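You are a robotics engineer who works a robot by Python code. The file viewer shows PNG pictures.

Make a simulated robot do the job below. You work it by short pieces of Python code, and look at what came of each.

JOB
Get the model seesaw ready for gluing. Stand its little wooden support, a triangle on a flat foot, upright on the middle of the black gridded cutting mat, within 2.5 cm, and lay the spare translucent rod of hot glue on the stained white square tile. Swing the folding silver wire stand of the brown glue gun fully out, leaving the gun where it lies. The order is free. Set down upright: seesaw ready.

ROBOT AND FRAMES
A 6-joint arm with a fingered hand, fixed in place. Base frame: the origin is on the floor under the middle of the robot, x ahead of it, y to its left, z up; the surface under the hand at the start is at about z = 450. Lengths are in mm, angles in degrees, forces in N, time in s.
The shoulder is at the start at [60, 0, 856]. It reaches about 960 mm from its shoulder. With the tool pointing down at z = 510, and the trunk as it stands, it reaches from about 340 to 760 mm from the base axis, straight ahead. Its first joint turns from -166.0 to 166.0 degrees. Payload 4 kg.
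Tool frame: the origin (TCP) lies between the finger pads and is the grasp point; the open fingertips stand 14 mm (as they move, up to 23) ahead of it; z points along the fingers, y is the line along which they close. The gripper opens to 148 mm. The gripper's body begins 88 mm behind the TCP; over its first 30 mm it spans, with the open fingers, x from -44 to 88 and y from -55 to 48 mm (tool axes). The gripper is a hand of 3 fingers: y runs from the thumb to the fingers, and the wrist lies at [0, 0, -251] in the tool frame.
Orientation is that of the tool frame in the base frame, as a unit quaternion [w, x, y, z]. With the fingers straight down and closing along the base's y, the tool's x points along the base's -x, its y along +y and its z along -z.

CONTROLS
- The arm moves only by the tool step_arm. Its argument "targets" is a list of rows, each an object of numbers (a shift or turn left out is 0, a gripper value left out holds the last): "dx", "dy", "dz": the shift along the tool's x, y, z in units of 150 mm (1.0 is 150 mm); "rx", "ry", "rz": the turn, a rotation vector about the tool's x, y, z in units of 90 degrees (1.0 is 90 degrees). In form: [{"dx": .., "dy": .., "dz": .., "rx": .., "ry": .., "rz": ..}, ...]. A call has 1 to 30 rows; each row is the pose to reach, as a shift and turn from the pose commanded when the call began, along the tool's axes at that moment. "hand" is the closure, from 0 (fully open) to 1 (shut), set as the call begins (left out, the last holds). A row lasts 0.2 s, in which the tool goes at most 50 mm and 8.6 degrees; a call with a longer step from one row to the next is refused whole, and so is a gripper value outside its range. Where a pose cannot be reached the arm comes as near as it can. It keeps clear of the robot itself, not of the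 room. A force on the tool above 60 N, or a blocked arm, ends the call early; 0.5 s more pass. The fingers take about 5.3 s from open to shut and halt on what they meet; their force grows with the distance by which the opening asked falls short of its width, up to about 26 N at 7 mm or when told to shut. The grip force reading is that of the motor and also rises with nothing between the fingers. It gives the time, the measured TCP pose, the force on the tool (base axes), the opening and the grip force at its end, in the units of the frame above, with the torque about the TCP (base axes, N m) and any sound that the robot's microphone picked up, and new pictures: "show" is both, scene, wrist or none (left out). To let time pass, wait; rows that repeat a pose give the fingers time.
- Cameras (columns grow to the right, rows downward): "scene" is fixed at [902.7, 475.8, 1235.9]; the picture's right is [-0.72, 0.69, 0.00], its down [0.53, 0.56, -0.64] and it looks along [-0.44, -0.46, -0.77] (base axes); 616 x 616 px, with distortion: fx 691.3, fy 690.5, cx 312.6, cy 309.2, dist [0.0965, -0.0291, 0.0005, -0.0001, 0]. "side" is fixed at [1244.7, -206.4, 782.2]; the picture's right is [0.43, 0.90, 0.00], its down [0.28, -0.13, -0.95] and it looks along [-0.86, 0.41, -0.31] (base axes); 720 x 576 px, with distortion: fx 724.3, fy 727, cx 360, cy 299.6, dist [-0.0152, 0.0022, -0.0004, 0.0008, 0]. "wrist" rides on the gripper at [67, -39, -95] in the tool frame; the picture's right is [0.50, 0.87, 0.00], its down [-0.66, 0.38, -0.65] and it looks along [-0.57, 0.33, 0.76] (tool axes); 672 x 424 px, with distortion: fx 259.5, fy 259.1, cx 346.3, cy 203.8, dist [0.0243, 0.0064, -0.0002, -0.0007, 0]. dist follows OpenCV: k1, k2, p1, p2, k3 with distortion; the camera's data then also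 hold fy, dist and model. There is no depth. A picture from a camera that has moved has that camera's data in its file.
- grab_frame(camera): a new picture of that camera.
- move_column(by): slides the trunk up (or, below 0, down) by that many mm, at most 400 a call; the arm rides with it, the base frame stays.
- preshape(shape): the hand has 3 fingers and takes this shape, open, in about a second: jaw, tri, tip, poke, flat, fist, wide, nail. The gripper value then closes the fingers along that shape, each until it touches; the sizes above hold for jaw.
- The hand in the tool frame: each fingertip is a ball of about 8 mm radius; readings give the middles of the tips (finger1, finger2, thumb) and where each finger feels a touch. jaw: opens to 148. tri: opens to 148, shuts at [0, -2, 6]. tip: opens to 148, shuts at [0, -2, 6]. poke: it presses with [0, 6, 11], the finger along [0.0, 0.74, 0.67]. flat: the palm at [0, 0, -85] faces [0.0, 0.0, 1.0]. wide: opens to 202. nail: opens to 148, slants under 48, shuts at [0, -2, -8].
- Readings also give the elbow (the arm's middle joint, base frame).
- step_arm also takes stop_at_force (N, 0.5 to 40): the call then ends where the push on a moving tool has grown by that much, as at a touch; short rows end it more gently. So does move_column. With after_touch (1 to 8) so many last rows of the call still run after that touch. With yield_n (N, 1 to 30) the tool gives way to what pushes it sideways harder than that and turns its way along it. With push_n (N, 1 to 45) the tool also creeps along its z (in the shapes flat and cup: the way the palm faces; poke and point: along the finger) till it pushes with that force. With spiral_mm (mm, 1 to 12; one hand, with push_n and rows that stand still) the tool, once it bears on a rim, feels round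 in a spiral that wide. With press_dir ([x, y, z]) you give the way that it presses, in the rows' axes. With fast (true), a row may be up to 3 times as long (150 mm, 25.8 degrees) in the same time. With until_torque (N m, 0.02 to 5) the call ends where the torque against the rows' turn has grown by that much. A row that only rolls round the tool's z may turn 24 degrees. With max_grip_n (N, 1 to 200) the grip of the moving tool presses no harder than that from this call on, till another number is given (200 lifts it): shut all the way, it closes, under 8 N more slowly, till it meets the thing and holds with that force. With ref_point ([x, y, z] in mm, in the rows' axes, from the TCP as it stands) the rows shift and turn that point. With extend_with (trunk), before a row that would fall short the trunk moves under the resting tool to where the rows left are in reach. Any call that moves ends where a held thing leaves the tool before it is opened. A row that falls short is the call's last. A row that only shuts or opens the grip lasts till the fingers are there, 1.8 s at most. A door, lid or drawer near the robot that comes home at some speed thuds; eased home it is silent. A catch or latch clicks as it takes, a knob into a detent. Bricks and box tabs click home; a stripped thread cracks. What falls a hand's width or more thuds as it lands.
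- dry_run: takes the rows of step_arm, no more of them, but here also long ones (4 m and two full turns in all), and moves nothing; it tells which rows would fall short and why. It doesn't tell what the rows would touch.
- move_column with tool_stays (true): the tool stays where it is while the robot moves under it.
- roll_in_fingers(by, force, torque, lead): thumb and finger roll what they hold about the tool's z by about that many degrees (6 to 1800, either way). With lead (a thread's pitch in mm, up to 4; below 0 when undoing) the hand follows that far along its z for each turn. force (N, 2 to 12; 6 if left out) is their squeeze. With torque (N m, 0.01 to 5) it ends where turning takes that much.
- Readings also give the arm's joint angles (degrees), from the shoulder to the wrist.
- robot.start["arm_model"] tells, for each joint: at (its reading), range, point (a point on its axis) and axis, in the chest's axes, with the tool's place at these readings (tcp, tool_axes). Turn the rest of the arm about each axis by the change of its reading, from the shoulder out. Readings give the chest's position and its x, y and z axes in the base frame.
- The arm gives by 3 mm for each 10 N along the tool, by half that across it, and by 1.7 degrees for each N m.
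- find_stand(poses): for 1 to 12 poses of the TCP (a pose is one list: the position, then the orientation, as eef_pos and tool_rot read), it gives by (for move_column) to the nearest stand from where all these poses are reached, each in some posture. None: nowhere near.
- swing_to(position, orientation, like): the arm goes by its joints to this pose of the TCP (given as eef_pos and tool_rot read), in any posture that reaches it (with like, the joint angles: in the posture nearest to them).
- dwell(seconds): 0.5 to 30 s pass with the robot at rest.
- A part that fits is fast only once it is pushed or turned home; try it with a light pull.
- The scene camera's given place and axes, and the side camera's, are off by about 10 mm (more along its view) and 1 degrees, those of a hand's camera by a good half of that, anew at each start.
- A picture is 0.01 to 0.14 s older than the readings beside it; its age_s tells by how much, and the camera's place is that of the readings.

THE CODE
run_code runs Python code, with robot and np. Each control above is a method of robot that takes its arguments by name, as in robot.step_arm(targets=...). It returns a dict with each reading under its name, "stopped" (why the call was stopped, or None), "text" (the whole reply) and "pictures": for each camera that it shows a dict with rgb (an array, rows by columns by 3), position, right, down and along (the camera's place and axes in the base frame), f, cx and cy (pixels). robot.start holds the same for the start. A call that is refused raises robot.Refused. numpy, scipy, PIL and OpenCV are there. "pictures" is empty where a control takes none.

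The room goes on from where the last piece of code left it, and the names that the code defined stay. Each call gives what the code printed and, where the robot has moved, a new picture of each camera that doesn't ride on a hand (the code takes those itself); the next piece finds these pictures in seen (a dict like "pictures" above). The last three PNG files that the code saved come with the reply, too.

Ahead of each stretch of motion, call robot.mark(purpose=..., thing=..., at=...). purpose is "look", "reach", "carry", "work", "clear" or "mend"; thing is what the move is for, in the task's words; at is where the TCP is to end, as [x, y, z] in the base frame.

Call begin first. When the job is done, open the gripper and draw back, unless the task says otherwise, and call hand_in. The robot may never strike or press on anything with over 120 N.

Request:
begin()

```text
The code runs in /workdir/runs/start0.
clock: 0.0
eef_pos: [487.9, -50.9, 646.7]
tool_rot: [-0.001, 0.0, 1.0, 0.0]
ft_force: [0.8, -0.1, 0.2]
moment: [-0.01, 0.02, -0.01]
grip_width: 148.0
grasp_force: 0.1
shape: jaw
fingertips: [[71.5, 41.0, 6.1], [-70.6, 42.0, 6.4], [0.2, -82.8, 5.6]]
joint angles: [6.7, 34.6, 0.0, 117.8, -8.1, 31.9, -104.9]
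elbow: [311.1, -32.5, 1158.8]
trunk travel left (down, up): [-287.0, 303.0]
chest position: [-0.1, 1.0, 856.3]
chest axes: [[1.0, -0.0002, -0.0005], [0.0002, 1.0, -0.0003], [0.0005, 0.0003, 1.0]]
at 0 s; pictures: scene, side
```

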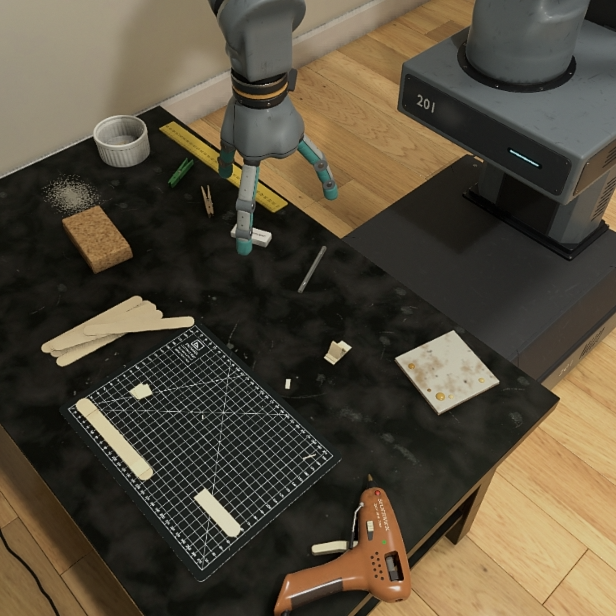

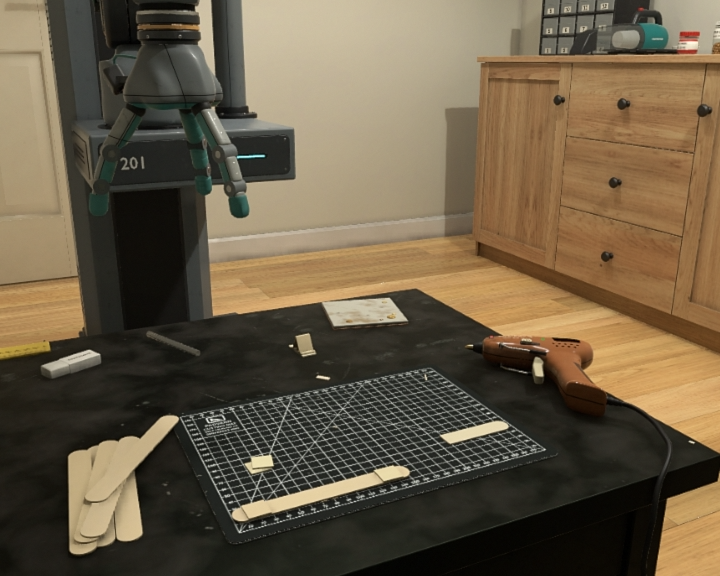

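```python
import cv2, json
from PIL import Image
print(robot.start.keys())
for k,v in robot.start.items():
    if k!='pictures': print(k, v)
P={}
for c in ['scene','side','wrist']:
    r=robot.grab_frame(camera=c)
    p=r['pictures'][c]; P[c]=p
    print(c,{k:(v if k!='rgb' else v.shape) for k,v in p.items()})
def crop(p,box,s,name):
    im=Image.fromarray(p['rgb']).crop(box)
    im=im.resize((im.width*s,im.height*s),Image.BICUBIC); im.save(name)
crop(P['scene'],(260,440,436,616),5,'a.png')
crop(P['side'],(450,310,630,430),5,'b.png')
crop(P['wrist'],(0,0,672,424),2,'c.png')
```

```text
dict_keys(['stopped', 'text', 'clock', 'eef_pos', 'tool_rot', 'ft_force', 'moment', 'grip_width', 'grasp_force', 'shape', 'fingertips', 'joint angles', 'elbow', 'trunk travel left (down, up)', 'chest position', 'chest axes', 'pictures', 'arm_model'])
stopped None
text clock: 0.0
eef_pos: [487.9, -50.9, 646.7]
tool_rot: [-0.001, 0.0, 1.0, 0.0]
ft_force: [0.8, -0.1, 0.2]
moment: [-0.01, 0.02, -0.01]
grip_width: 148.0
grasp_force: 0.1
shape: jaw
fingertips: [[71.5, 41.0, 6.1], [-70.6, 42.0, 6.4], [0.2, -82.8, 5.6]]
joint angles: [6.7, 34.6, 0.0, 117.8, -8.1, 31.9, -104.9]
elbow: [311.1, -32.5, 1158.8]
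trunk travel left (down, up): [-287.0, 303.0]
chest position: [-0.1, 1.0, 856.3]
chest axes: [[1.0, -0.0002, -0.0005], [0.0002, 1.0, -0.0003], [0.0005, 0.0003, 1.0]]
clock 0.0
eef_pos [487.9, -50.9, 646.7]
tool_rot [-0.001, 0.0, 1.0, 0.0]
ft_force [0.8, -0.1, 0.2]
moment [-0.01, 0.02, -0.01]
grip_width 148.0
grasp_force 0.1
shape jaw
fingertips [[71.5, 41.0, 6.1], [-70.6, 42.0, 6.4], [0.2, -82.8, 5.6]]
joint angles [6.7, 34.6, 0.0, 117.8, -8.1, 31.9, -104.9]
elbow [311.1, -32.5, 1158.8]
trunk travel left (down, up) [-287.0, 303.0]
chest position [-0.1, 1.0, 856.3]
chest axes [[1.0, -0.0002, -0.0005], [0.0002, 1.0, -0.0003], [0.0005, 0.0003, 1.0]]
arm_model {'at': [6.74, 34.6, 0.0, 117.85, -8.14, 31.93, -104.87], 'range': [[-164.0, 164.0], [-84.0, 118.0], [0.0, 0.0], [2.0, 147.0], [-164.0, 164.0], [-164.0, 164.0], [-172.0, 172.0]], 'point': [[59.7, -0.2, -165.5], [59.6, -0.2, 0.5], [125.9, -8.1, 97.4], [311.3, -30.1, 302.1], [390.3, -39.4, 231.1], [487.8, -50.8, 43.1], [487.9, -50.8, -26.9]], 'axis': [[0.0005, 0.0003, -1.0], [0.1173, 0.9931, 0.0003], [0.0, 0.0, 0.0], [0.1173, 0.9931, 0.0003], [0.4599, -0.054, -0.8863], [0.2226, 0.837, -0.4998], [0.0005, 0.0003, -1.0]], 'slides': [False, False, False, False, False, False, False], 'tcp': [488.0, -50.8, -207.6], 'tool_axes': [[-1.0, 0.0001, -0.0005], [0.0001, 1.0, 0.0003], [0.0005, 0.0003, -1.0]]}
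scene {'position': array([ 902.7,  475.8, 1235.9]), 'right': array([-0.7232,  0.6907,  0.    ]), 'down': array([ 0.5334,  0.5585, -0.6352]), 'along': array([-0.4387, -0.4594, -0.7723]), 'f': 691.3, 'cx': 312.6, 'cy': 309.2, 'fy': 690.5, 'dist': array([ 0.0965, -0.0291,  0.0005, -0.0001,  0.    ]), 'model': 'radial', 'age_s': 0.115, 'rgb': (616, 616, 3)}
side {'position': array([1244.7, -206.4,  782.2]), 'right': array([0.4287, 0.9034, 0.    ]), 'down': array([ 0.2821, -0.1339, -0.95  ]), 'along': array([-0.8583,  0.4073, -0.3123]), 'f': 724.3, 'cx': 360.0, 'cy': 299.6, 'fy': 727.0, 'dist': array([-0.0152,  0.0022, -0.0004,  0.0008,  0.    ]), 'model': 'radial', 'age_s': 0.108, 'rgb': (576, 720, 3)}
wrist {'position': array([420.5, -89.7, 743. ]), 'right': array([-0.501 ,  0.8654,  0.0012]), 'down': array([0.6556, 0.3787, 0.6533]), 'along': array([ 0.5649,  0.3281, -0.7571]), 'f': 259.5, 'cx': 346.3, 'cy': 203.8, 'fy': 259.1, 'dist': array([ 0.0243,  0.0064, -0.0002, -0.0007,  0.    ]), 'model': 'radial', 'age_s': 0.123, 'rgb': (424, 672, 3)}
at 0 s; pictures: a.png, b.png, c.png
```

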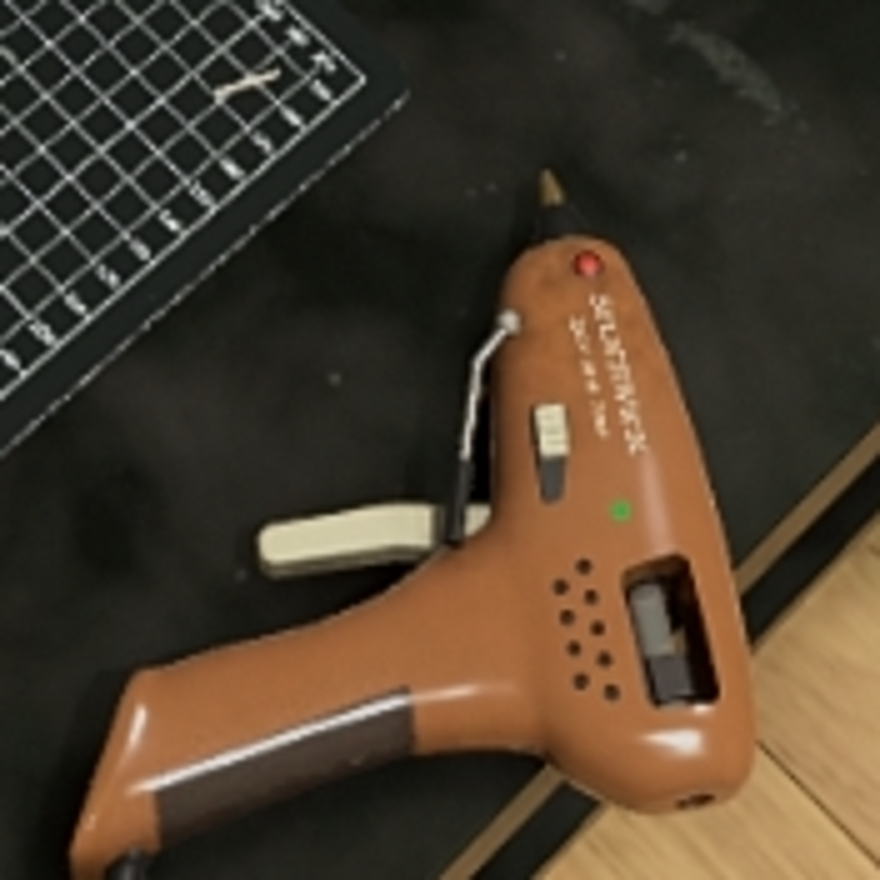

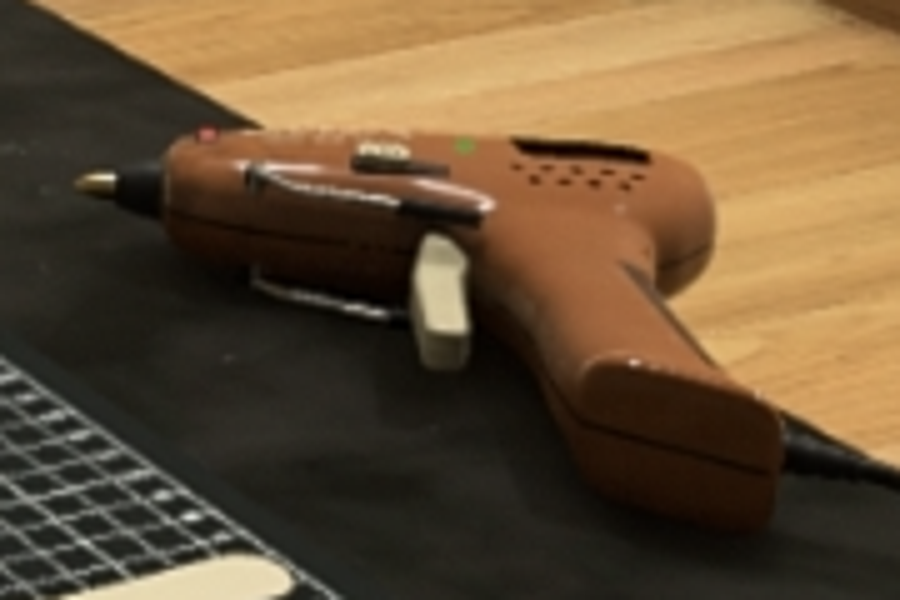

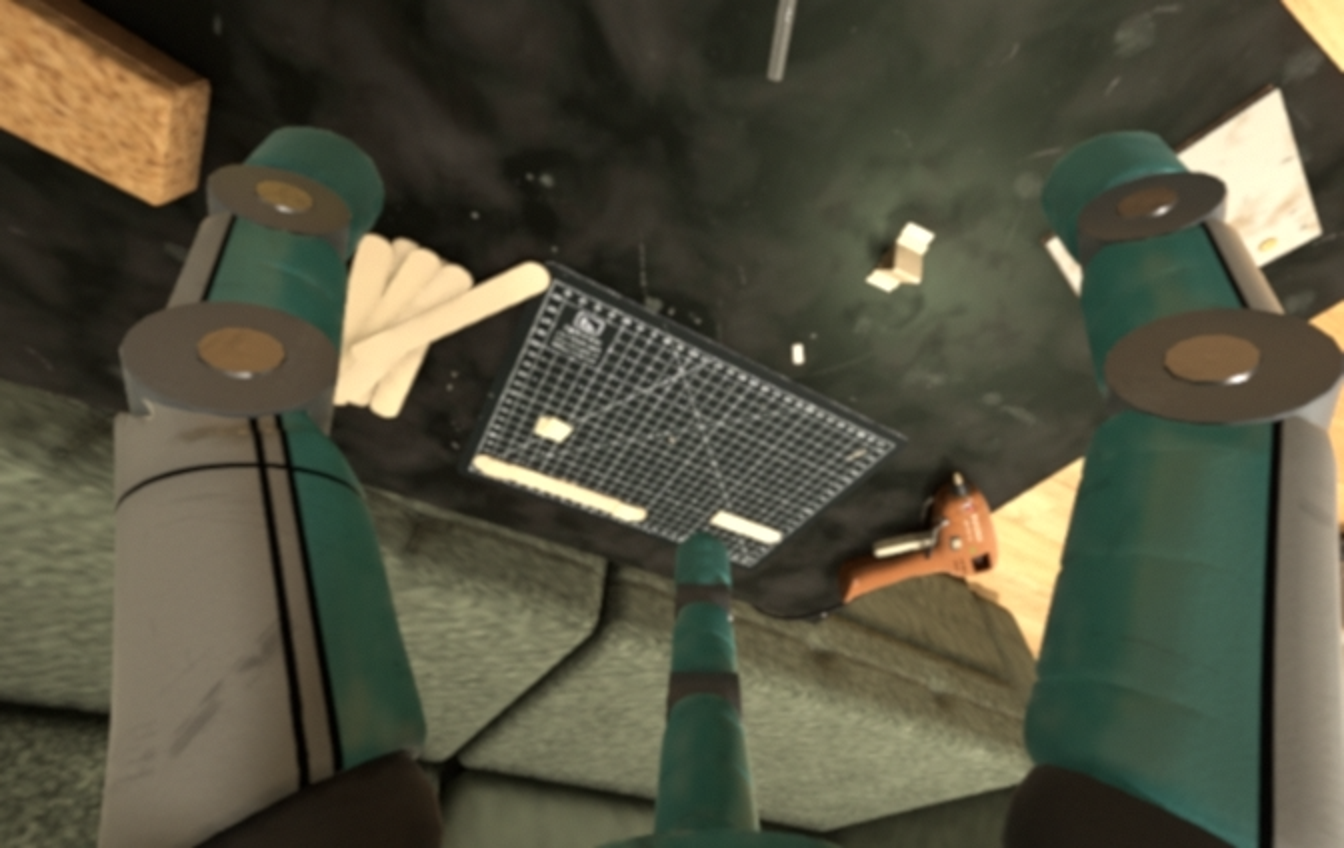

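```python
def avg(c,n=8):
    a=[]
    for i in range(n):
        p=robot.grab_frame(camera=c)['pictures'][c]; a.append(p['rgb'].astype(float))
    p=dict(p); p['rgb']=np.mean(a,0).round().astype(np.uint8); return p
P={c:avg(c) for c in ['scene','side','wrist']}
P0=P
def crop(p,box,s,name=None,gamma=1.0):
    a=(255*(p['rgb']/255.)**gamma).astype(np.uint8)
    im=Image.fromarray(a).crop(box)
    im=im.resize((im.width*s,im.height*s),Image.BICUBIC)
    if name: im.save(name)
    return im
crop(P['scene'],(310,325,366,381),16,'a.png')
crop(P['side'],(275,318,331,374),16,'b.png')
crop(P['wrist'],(422,100,478,156),16,'c.png')
print(robot.grab_frame(camera='scene')['text'])
```

```text
taken
at 0 s; pictures: a.png, b.png, c.png
```

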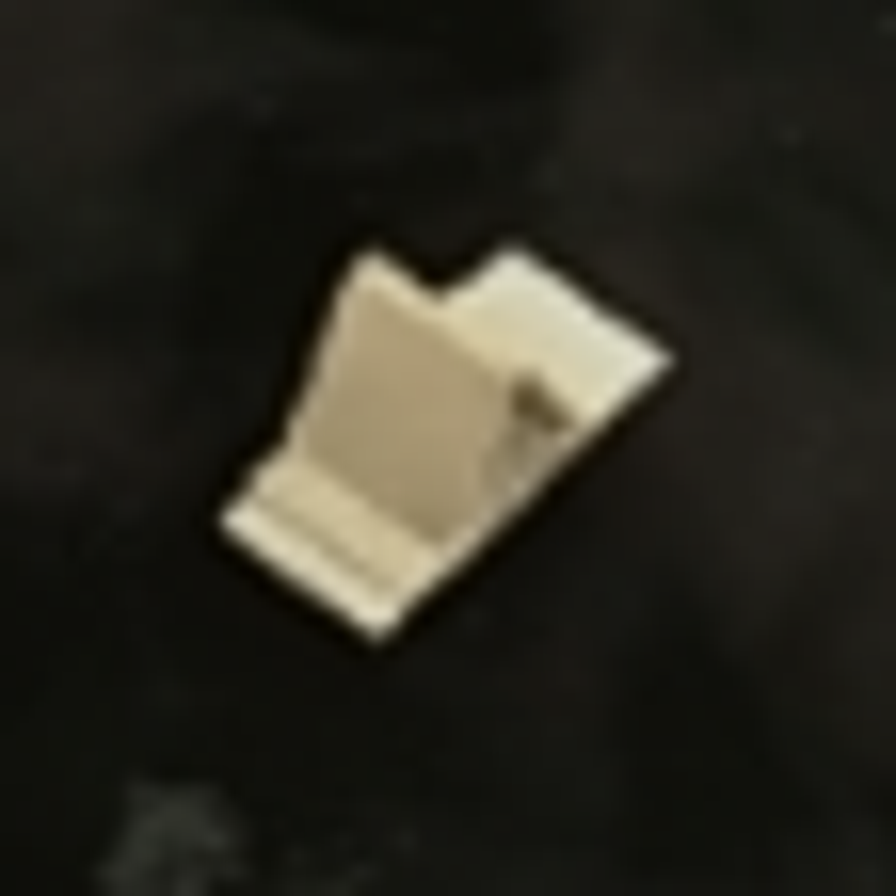

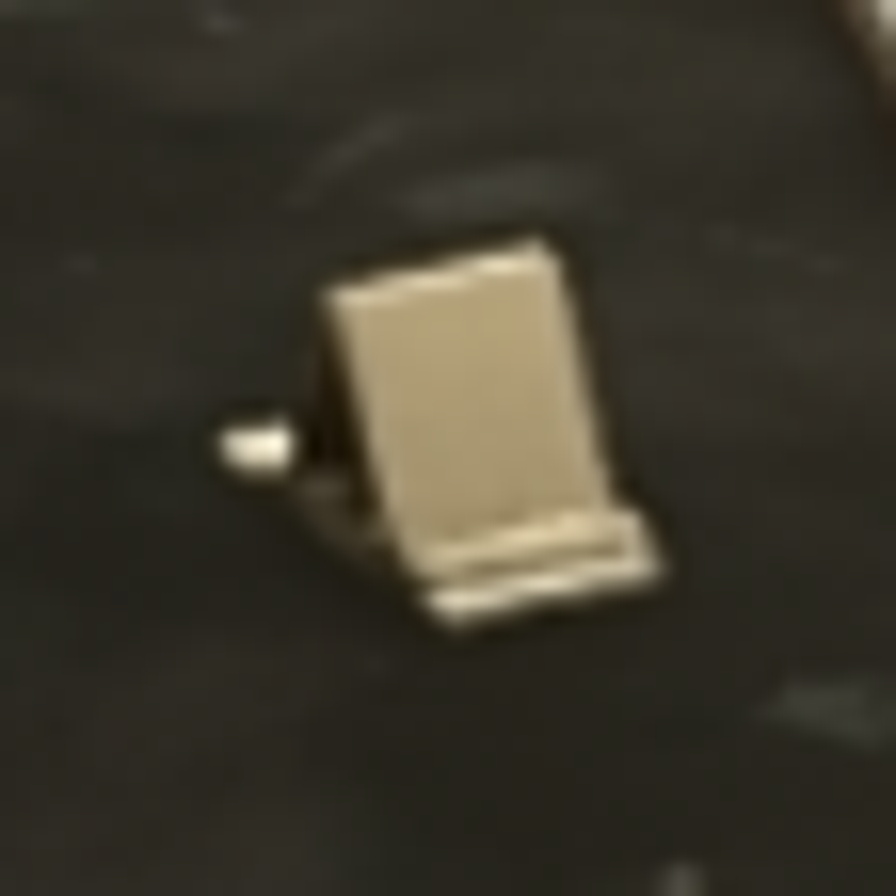

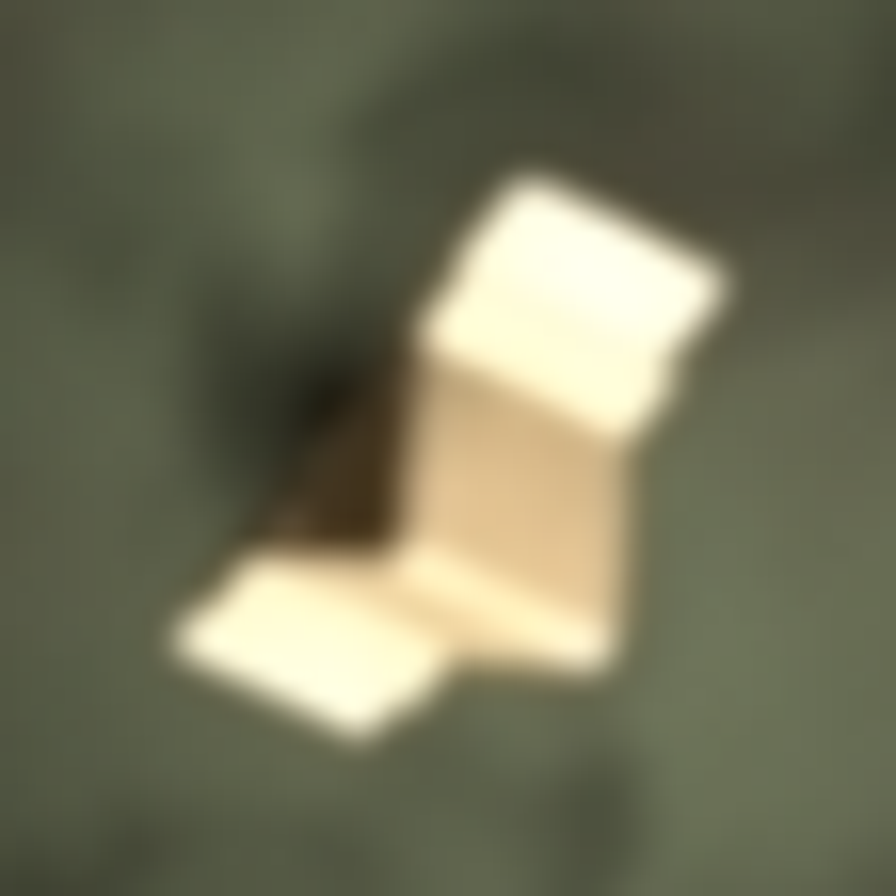

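```python
from scipy.spatial.transform import Rotation as Rot
from scipy.optimize import least_squares
from PIL import ImageDraw
def KD(p): return np.array([[p['f'],0,p['cx']],[0,p['fy'],p['cy']],[0,0,1.]]),np.array(p['dist'],float)
def RM(p):
    R=np.array([p['right'],p['down'],p['along']],float); u,s,vt=np.linalg.svd(R); return u@vt
def proj(p,X):
    X=np.atleast_2d(np.array(X,float)); K,D=KD(p)
    Xc=(X-p['position'])@RM(p).T
    uv,_=cv2.projectPoints(Xc,np.zeros(3),np.zeros(3),K,D); return uv.reshape(-1,2)
def ray(p,uv):
    K,D=KD(p); n=cv2.undistortPoints(np.array([[uv]],float),K,D).ravel()
    d=RM(p).T@np.array([n[0],n[1],1]); return d/np.linalg.norm(d)
def onz(p,uv,z):
    d=ray(p,uv); o=np.array(p['position']); return o+d*(z-o[2])/d[2]
def tri(obs):
    A=np.zeros((3,3));b=np.zeros(3)
    for p,uv in obs:
        d=ray(p,uv);M=np.eye(3)-np.outer(d,d);A+=M;b+=M@p['position']
    X=np.linalg.solve(A,b); return X,[ (proj(p,X)[0]-uv).round(1) for p,uv in obs]
def gcrop(p,box,s,name=None,gamma=1.0,step=10,pts=None):
    im=crop(p,box,s,None,gamma); d=ImageDraw.Draw(im)
    for x in range((box[0]//step+1)*step,box[2],step):
        X=(x-box[0]+.5)*s; d.line([(X,0),(X,8)],fill=(0,255,255)); d.text((X+2,8),str(x),fill=(0,255,255))
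    for y in range((box[1]//step+1)*step,box[3],step):
        Y=(y-box[1]+.5)*s; d.line([(0,Y),(8,Y)],fill=(0,255,255)); d.text((10,Y-4),str(y),fill=(0,255,255))
    if pts is not None:
        for u,v in pts:
            X=(u-box[0]+.5)*s;Y=(v-box[1]+.5)*s; d.ellipse([X-3,Y-3,X+3,Y+3],outline=(255,0,255))
    if name: im.save(name)
    return im
crop(P['scene'],(50,300,350,600),4,'a.png',0.7)
crop(P['side'],(160,350,570,560),4,'b.png',0.7)
crop(P['wrist'],(220,120,470,300),6,'c.png',0.7)
```

```text
at 0 s; pictures: a.png, b.png, c.png
```

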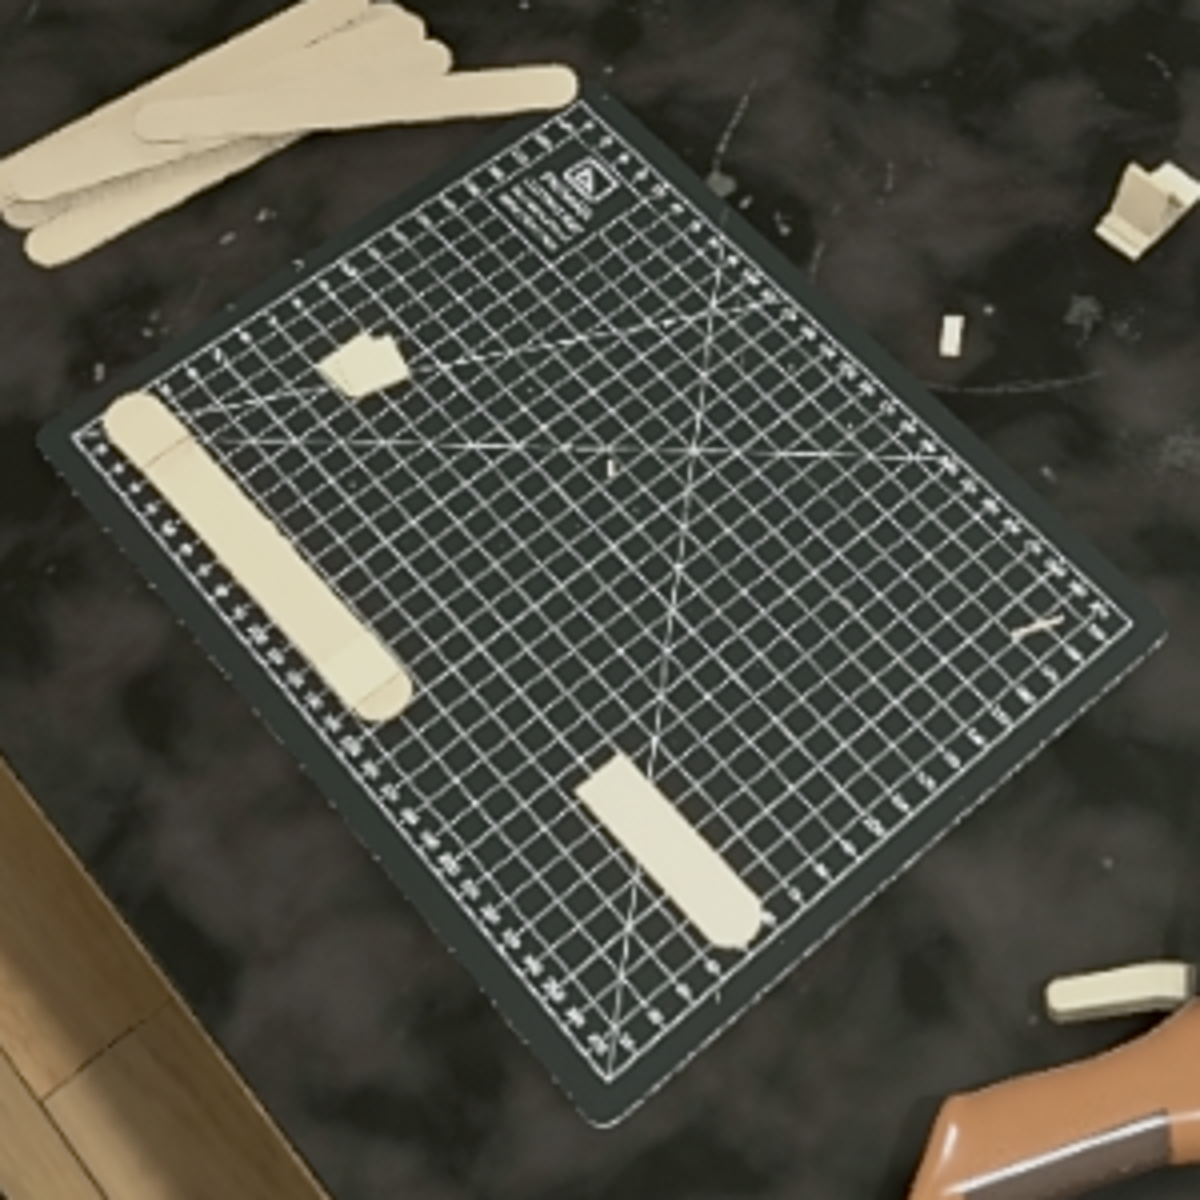

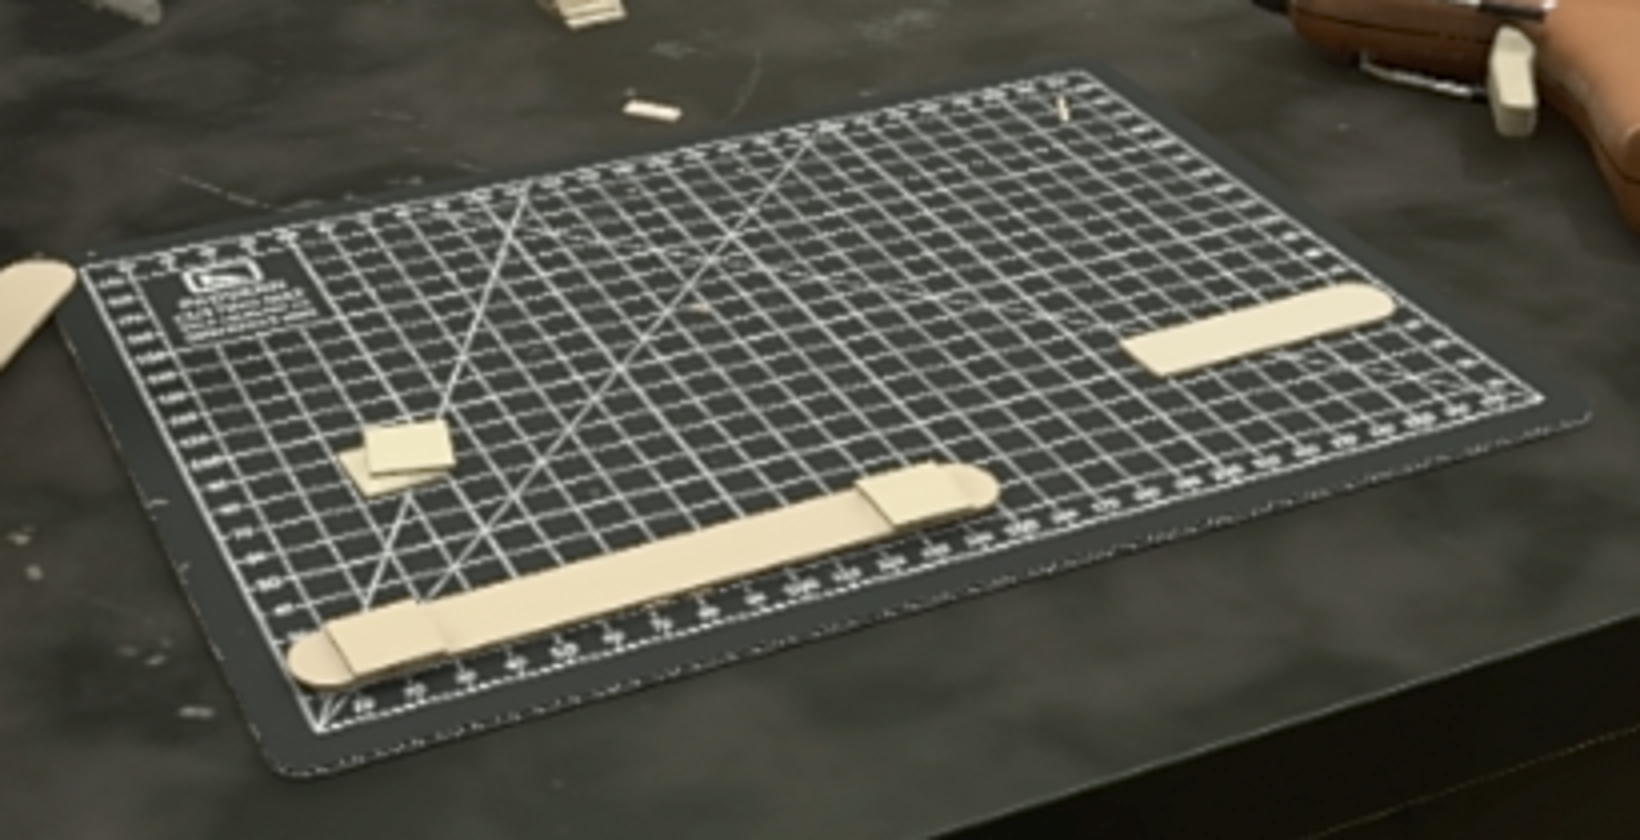

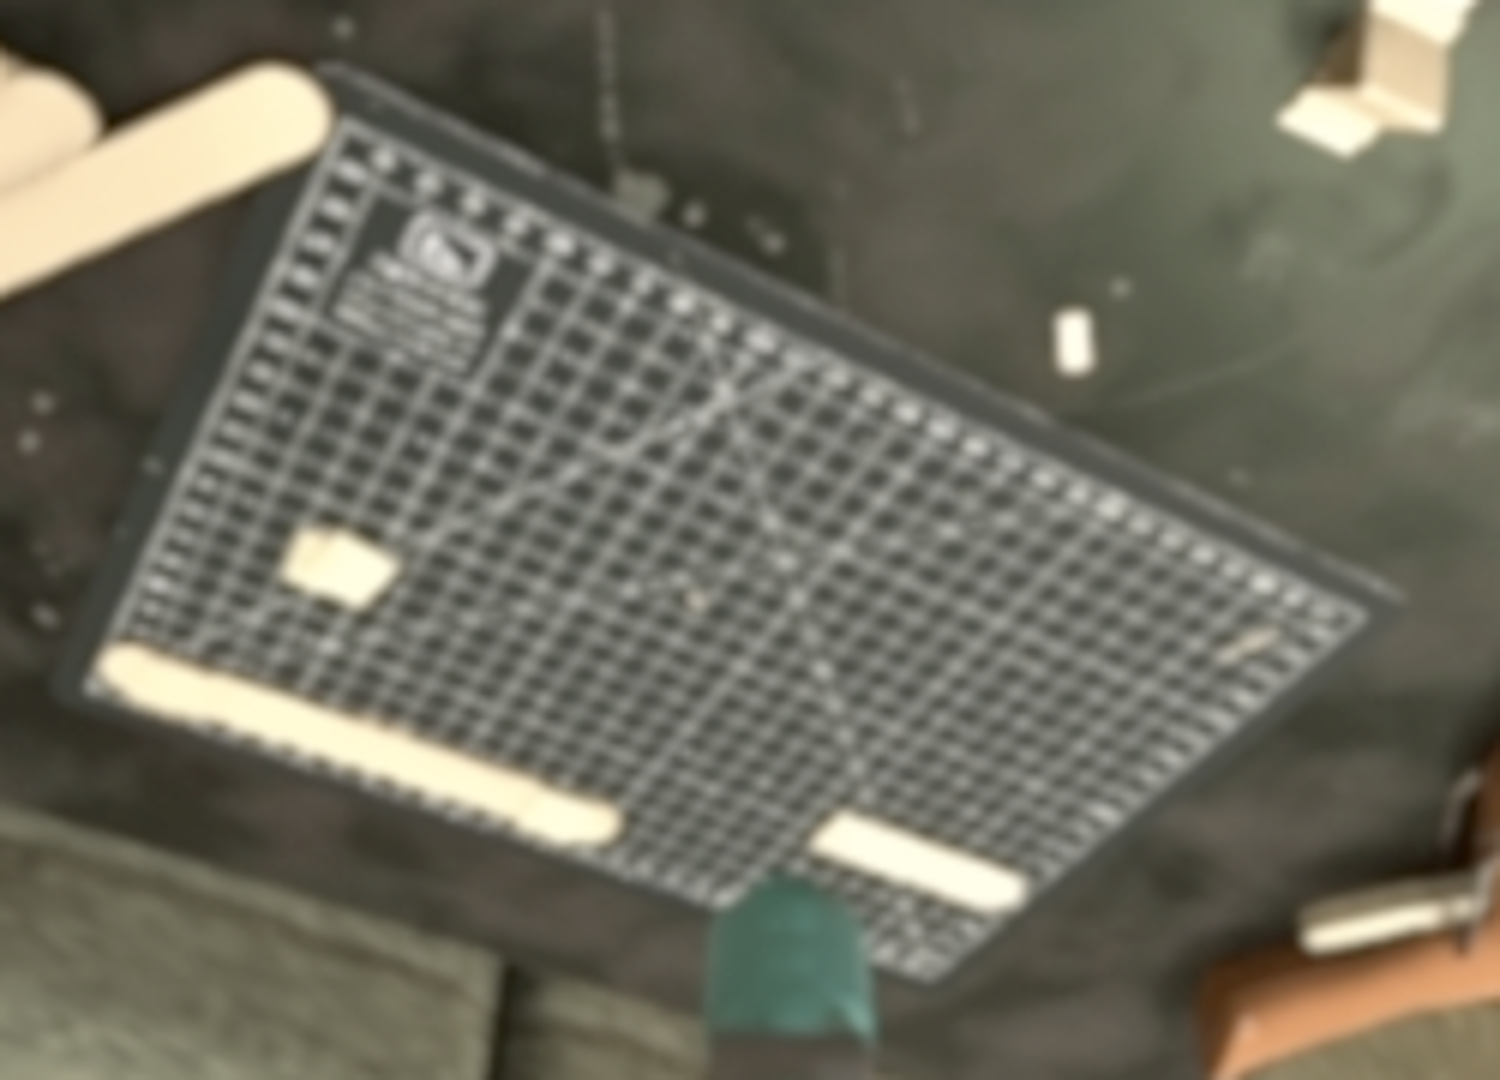

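```python
crop(P['scene'],(200,140,360,300),7,'a.png',0.7)
crop(P['side'],(70,150,270,380),5,'b.png',0.7)
im=Image.new('RGB',(1400,1300))
im.paste(crop(P['scene'],(380,320,580,430),7,None,0.7),(0,0))
im.paste(crop(P['side'],(300,275,440,335),10,None,0.7),(0,750))
im.save('c.png')
```

```text
at 0 s; pictures: a.png, b.png, c.png
```

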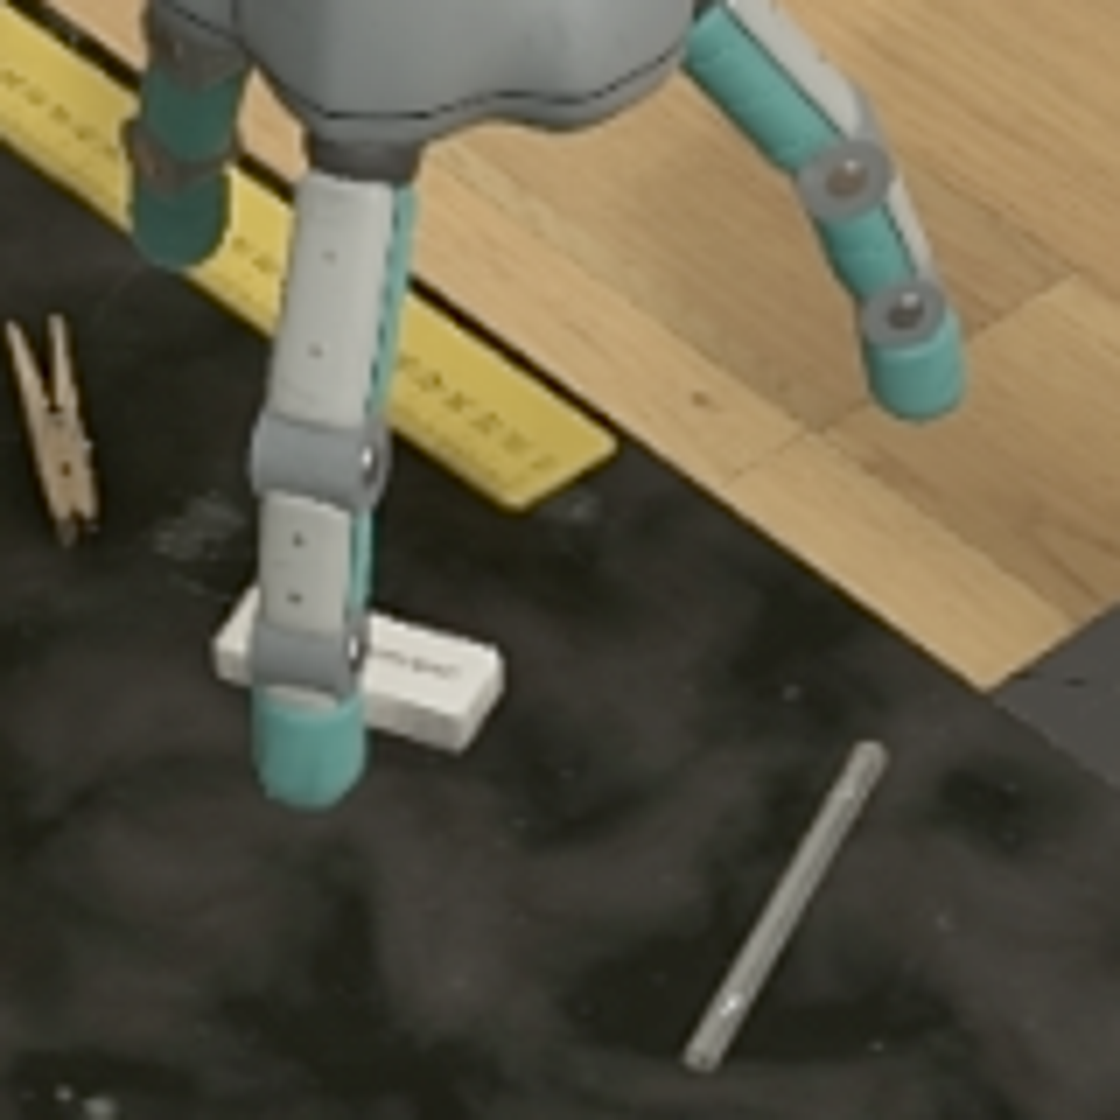

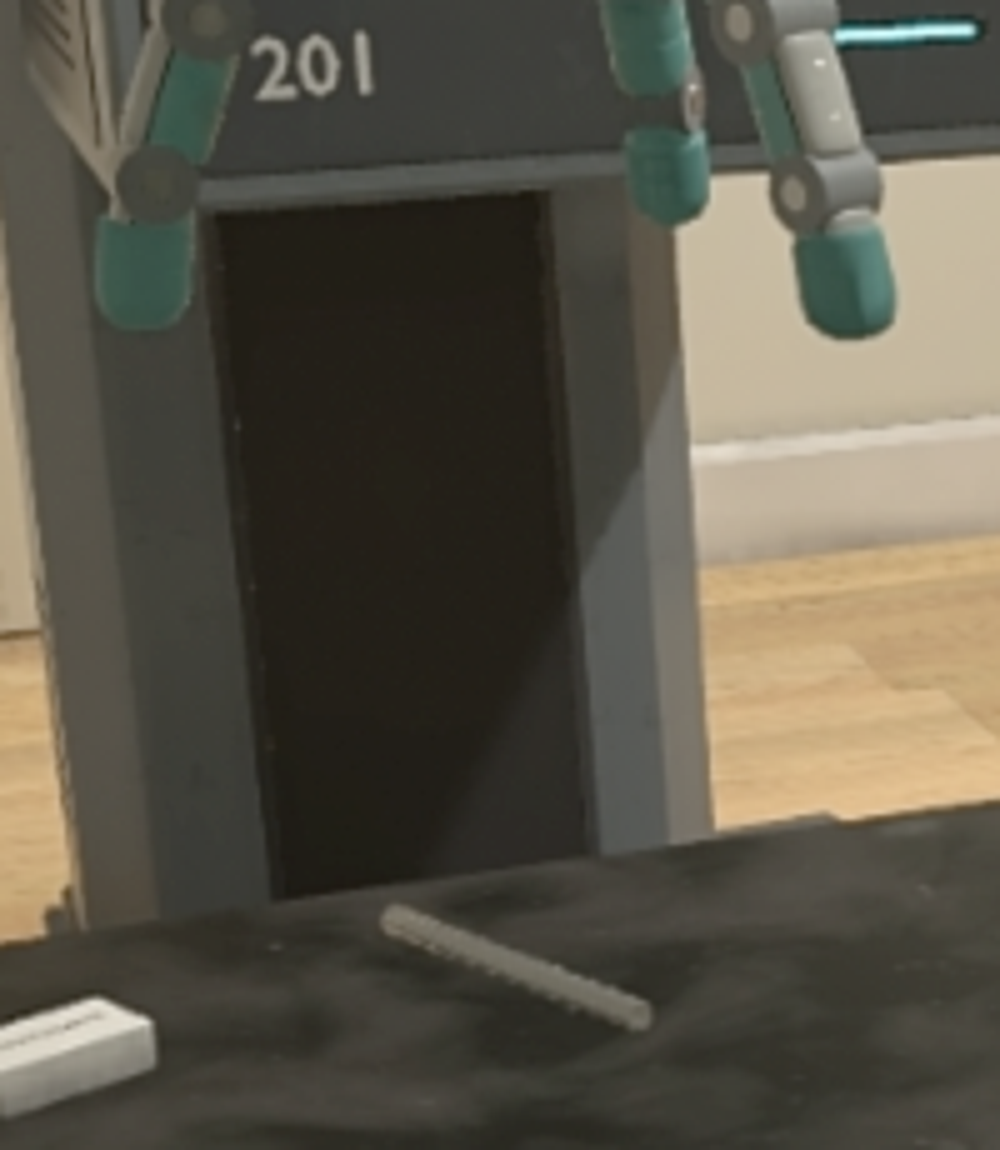

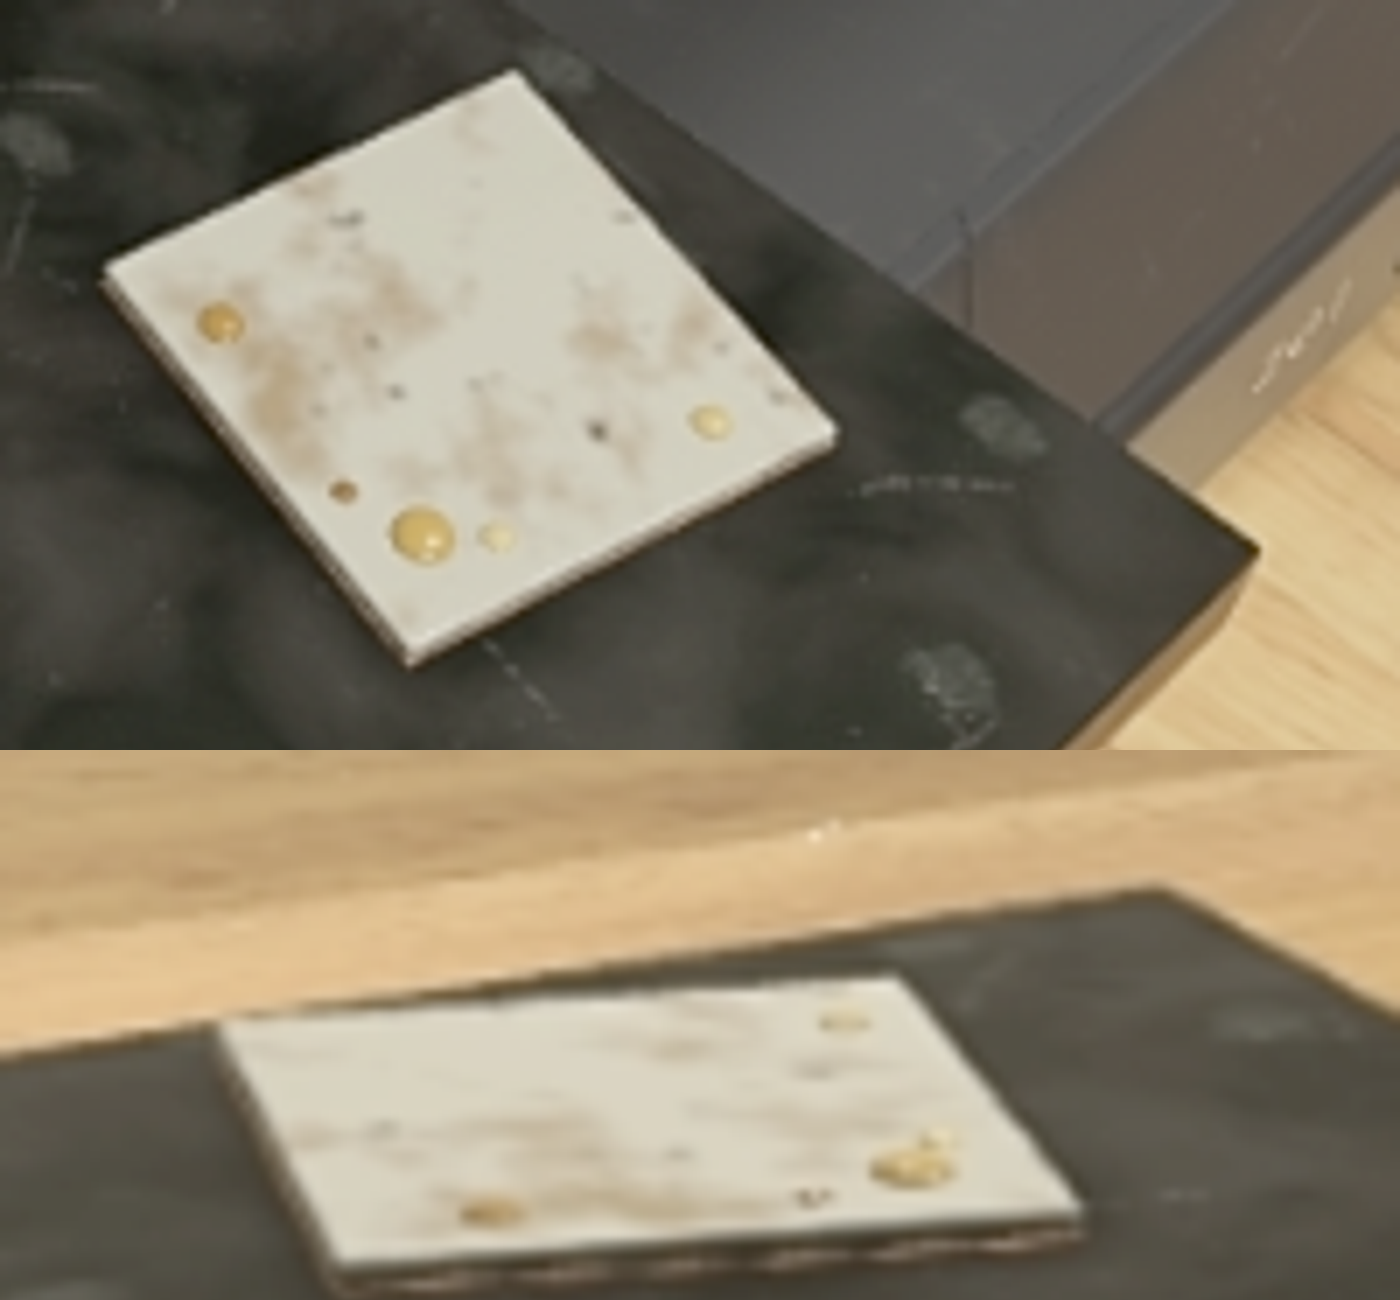

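```python
def U(o,s,*pts): 
    r=[np.array([o[0]+x/s-.5,o[1]+y/s-.5]) for x,y in pts]; return r if len(r)>1 else r[0]
OBS=[]  # (cam, picture, name, uv, sigma)
def add(cam,p,o,s,d,sig=0.5):
    for n,xy in d.items(): OBS.append((cam,p,n,U(o,s,xy),sig))
add('scene',P0['scene'],(50,300),4,dict(A=(583,101),B=(1131,624),C=(608,1079),D=(72,435),chip=(952,335),spl=(1038,627),s1=(577,792),s2=(620,754)))
add('side',P0['side'],(160,350),4,dict(A=(82,269),B=(1086,69),C=(1543,399),D=(318,731),chip=(652,110),spl=(1063,107),s1=(1160,376),s2=(1122,344)))
add('wrist',P0['wrist'],(220,120),6,dict(A=(347,120),B=(1368,612),C=(932,983),D=(86,692),chip=(1074,342),spl=(1248,647),s1=(808,843),s2=(848,812)))
add('scene',P0['scene'],(380,320),7,dict(T1=(516,69),T2=(838,430),T3=(412,655),T4=(105,269),TC=(1260,548)))
add('side',P0['side'],(300,200),10,dict(T1=(215,1024),T2=(897,978),T3=(1083,1210),T4=(338,1262),TC=(1163,885)))
add('wrist',P0['wrist'],(0,0),2,dict(T2=(1279,88),T3=(1322,232),T4=(1046,243),R2=(775,77)),1.0)
add('scene',P0['scene'],(200,140),7,dict(R1=(872,752),R2=(700,1060)))
add('side',P0['side'],(70,150),5,dict(R1=(392,918),R2=(642,1017)))
add('scene',P0['scene'],(200,140),7,dict(th=(178,228),f2=(309,765),f1=(917,380)),1.0)
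add('side',P0['side'],(70,150),5,dict(th=(143,290),f1=(669,188),f2=(848,298)),1.0)
add('scene',P0['scene'],(260,440),5,dict(noz=(546,170),led=(587,263),grn=(621,510)))
add('side',P0['side'],(450,310),5,dict(noz=(75,184),led=(206,133),grn=(464,146)))
def Rq(q): return Rot.from_quat([q[1],q[2],q[3],q[0]]).as_matrix()
def tips(r):
    return np.array(r['eef_pos'])+np.array(r['fingertips'])@Rq(r['tool_rot']).T
KNOWN=dict(zip(['f1','f2','th'],tips(robot.start)))
def corr(p,d):
    R=RM(p); q=dict(p); q['position']=np.array(p['position'])+R.T@d[:3]
    R2=Rot.from_rotvec(np.radians(d[3:])).as_matrix()@R
    q['right'],q['down'],q['along']=R2; return q
CAMS=['scene','side','wrist']
EXTRA=[]
def BA():
    global DC,PT
    names=sorted({o[2] for o in OBS}-set(KNOWN))
    X0=[tri([(o[1],o[3]) for o in OBS if o[2]==n])[0] for n in names]
    def un(x):
        return {c:x[6*i:6*i+6] for i,c in enumerate(CAMS)},{**KNOWN,**{n:x[18+3*i:21+3*i] for i,n in enumerate(names)}}
    def f(x):
        dc,pt=un(x); r=[]; cache={}
        for c,p,n,uv,s in OBS:
            if id(p) not in cache: cache[id(p)]=corr(p,dc[c])
            r+=list((proj(cache[id(p)],pt[n])[0]-uv)/s)
        for c in CAMS:
            k=.55 if c=='wrist' else 1
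            r+=list(dc[c]/(np.array([6,6,10,.6,.6,.6])*k))
        zm=np.mean([pt[n][2] for n in 'ABCD']); r+=[(pt[n][2]-zm)/.2 for n in 'ABCD']
        T=['T1','T2','T3','T4']; zt=np.mean([pt[n][2] for n in T]); r+=[(pt[n][2]-zt)/.2 for n in T]
        r+=[(zm-pt['TC'][2]-2.5)/.7]
        for e in EXTRA: r+=e(pt)
        return np.array(r)
    s=least_squares(f,np.r_[np.zeros(18),np.ravel(X0)])
    DC,PT=un(s.x); print('cost',s.cost,len(s.fun))
    for c in CAMS: print(c,DC[c].round(2))
    for i,o in enumerate(OBS):
        e=s.fun[2*i:2*i+2]
        if np.abs(e).max()>1.7: print('res',o[0],o[2],(e*o[4]).round(1))
    return s
s=BA()
for n,v in PT.items(): print(n,v.round(1))
for a,b in ['AB','BC','CD','DA',('T1','T2'),('T2','T3'),('T3','T4'),('T4','T1'),('R1','R2')]: print(a,b,np.linalg.norm(PT[a]-PT[b]).round(1))
```

```text
cost 5181.151390273556 135
scene [-39.42 -29.34  -3.37   1.25  -2.59   3.11]
side [29.44 12.7  18.26 -0.63  2.05 -0.1 ]
wrist [ 7.91  5.69 10.52 -0.8   0.66 -1.29]
res scene B [-2.6  1.5]
res scene C [-0.8 -1.4]
res scene D [ 0.9 -0.7]
res scene chip [-2.2  0.8]
res scene spl [-3.4 -0. ]
res side A [ 2.  -0.3]
res side C [0.6 1.1]
res side D [-1.7  0.1]
res side chip [ 1.8 -2. ]
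res side spl [ 1.3 -1.2]
res side s1 [-0.5  0.9]
res wrist A [-2.5 -1. ]
res wrist B [ 2.1 -4.4]
res wrist C [2.7 0.2]
res wrist D [2.2 5. ]
res wrist chip [-0.5 -3. ]
res wrist spl [ 2.4 -2.9]
res wrist s1 [2.6 1.3]
res wrist s2 [0.9 1.1]
res scene T1 [1. 1.]
res scene T2 [-9.4  0.2]
res scene T3 [21.4 -7.4]
res scene T4 [-2.7  4.6]
res side T1 [-1.2  1.9]
res side T2 [-4.5  4.6]
res side T3 [-4.6 -6. ]
res side T4 [2.3 4.1]
res side TC [ 0.4 -2.1]
res wrist T2 [35.2 31.1]
res wrist T3 [-57.6  12.7]
res wrist T4 [  2.4 -20.2]
res wrist R2 [-6.7 -8.2]
res scene R1 [-0.3 -1.4]
res scene R2 [-1.8  1. ]
res side R1 [0.9 0.7]
res side R2 [ 3.6 -1.5]
res scene f2 [1.6 3.8]
res scene f1 [-0.8  7. ]
res side th [-3.3 -2.8]
res side f2 [-3.3 -2.7]
f1 [416.4  -9.9 640.7]
f2 [558.5  -8.9 640.2]
th [ 487.7 -133.7  641.1]
A [590.9 -83.2 446.4]
B [588.2 194.3 446.9]
C [791.8 195.3 446.5]
D [795.  -80.4 446.1]
R1 [338.8 -79.8 447.1]
R2 [438.7 -32.4 451. ]
T1 [303.8 166.6 442.7]
T2 [333.5 256.6 441.6]
T3 [397.6 254.6 442.2]
T4 [418.3 145.9 443.5]
TC [280.9 336.  441.7]
chip [560.   76.6 448.5]
grn [623.3 317.1 472.9]
led [586.6 271.6 471.4]
noz [571.6 245.9 458.1]
s1 [749.  123.  447.7]
s2 [731.9 123.1 447.6]
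spl [612.3 174.6 451. ]
A B 277.6
B C 203.6
C D 275.8
D A 204.1
T1 T2 94.7
T2 T3 64.2
T3 T4 110.6
T4 T1 116.3
R1 R2 110.6
at 0 s; pictures: none, as the robot has not moved
```

```python
OBS=[o for o in OBS if not(o[0]=='wrist' and o[2][0]=='T')]
s=BA()
for n,v in PT.items(): print(n,v.round(1), (proj(corr(P0['wrist'],DC['wrist']),v)[0]*2+1).round())
for a,b in ['AB','BC','CD','DA',('T1','T2'),('T2','T3'),('T3','T4'),('T4','T1'),('R1','R2')]: print(a,b,np.linalg.norm(PT[a]-PT[b]).round(1))
```

```text
cost 18.039518414678536 129
scene [-3.12 -1.2   8.41 -0.2   0.02  0.63]
side [ 0.81  4.52  1.65 -0.13 -0.15  0.04]
wrist [-3.59  3.73  1.95  0.16  0.26  0.26]
f1 [416.4  -9.9 640.7] [1097.  179.]
f2 [558.5  -8.9 640.2] [708. 551.]
th [ 487.7 -133.7  641.1] [331. 176.]
A [598.4 -90.4 451.4] [555. 280.]
B [598.6 191.7 451.5] [895. 445.]
C [799.9 190.5 451.4] [750. 566.]
D [800.2 -91.2 451.5] [469. 471.]
R1 [355.  -78.1 452.4] [ 836. -284.]
R2 [445.6 -36.3 451.9] [775.  77.]
T1 [335.9 167.1 453.9] [1277.   84.]
T2 [359.3 264.5 453.9] [1319.  230.]
T3 [456.9 241.5 453.8] [1112.  343.]
T4 [433.6 144.  453.9] [1046.  241.]
TC [319.5 332.  448.7] [1476.  220.]
chip [567.9  72.6 449.8] [798. 354.]
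grn [640.6 313.1 480.3] [975. 549.]
led [603.7 268.5 477.9] [972. 507.]
noz [588.9 242.5 464.7] [957. 472.]
s1 [756.5 117.5 452.1] [711. 522.]
s2 [739.6 117.8 451.9] [721. 512.]
spl [621.4 171.9 453.2] [857. 455.]
A B 282.1
B C 201.3
C D 281.7
D A 201.8
T1 T2 100.2
T2 T3 100.3
T3 T4 100.2
T4 T1 100.4
R1 R2 99.8
at 0 s; pictures: none, as the robot has not moved
```

```python
C={c:corr(P0[c],DC[c]) for c in CAMS}
sc=lambda x,y:(C['scene'],U((310,325),16,(x,y)))
sd=lambda x,y:(C['side'],U((275,318),16,(x,y)))
wr=lambda x,y:(C['wrist'],U((422,100),16,(x,y)))
S={}
for n,o in dict(nr=[sc(512,243),sd(213,437),wr(525,170)],nl=[sc(678,358),wr(735,280)],fr=[sc(215,519),sd(448,625),wr(162,645)],fl=[sc(379,644),sd(668,572),wr(362,745)],tr=[sc(362,255),sd(328,295),wr(395,565)],tl=[sc(530,372),sd(548,248),wr(612,668)]).items():
    X,e=tri(o);S[n]=X;print(n,X.round(1),e)
crop(P0['scene'],(330,485,390,560),14,'a.png',0.6)
crop(P0['side'],(485,328,560,388),16,'b.png',0.6)
crop(P0['wrist'],(430,230,505,295),14,'c.png',0.6)
```

```text
nr [463.4  70.4 450.6] [array([-0.1,  0. ]), array([ 0.2, -0.1]), array([ 0. , -0.2])]
nl [461.8  89.4 450.8] [array([-0.1,  0. ]), array([ 0.2, -0.1])]
fr [503.6  74.  449.9] [array([-0.4,  0.3]), array([ 0.1, -0.4]), array([ 0.2, -0.4])]
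fl [502.1  92.7 450.2] [array([-0.4, -0.1]), array([ 0.6, -0.3]), array([ 0. , -0.6])]
tr [485.3  72.4 469.9] [array([-0.5,  0.3]), array([ 0.4, -0.5]), array([ 0.2, -0.7])]
tl [483.4  91.1 470. ] [array([-0.5,  0.1]), array([ 0.6, -0.5]), array([-0. , -0.8])]
at 0 s; pictures: a.png, b.png, c.png
```

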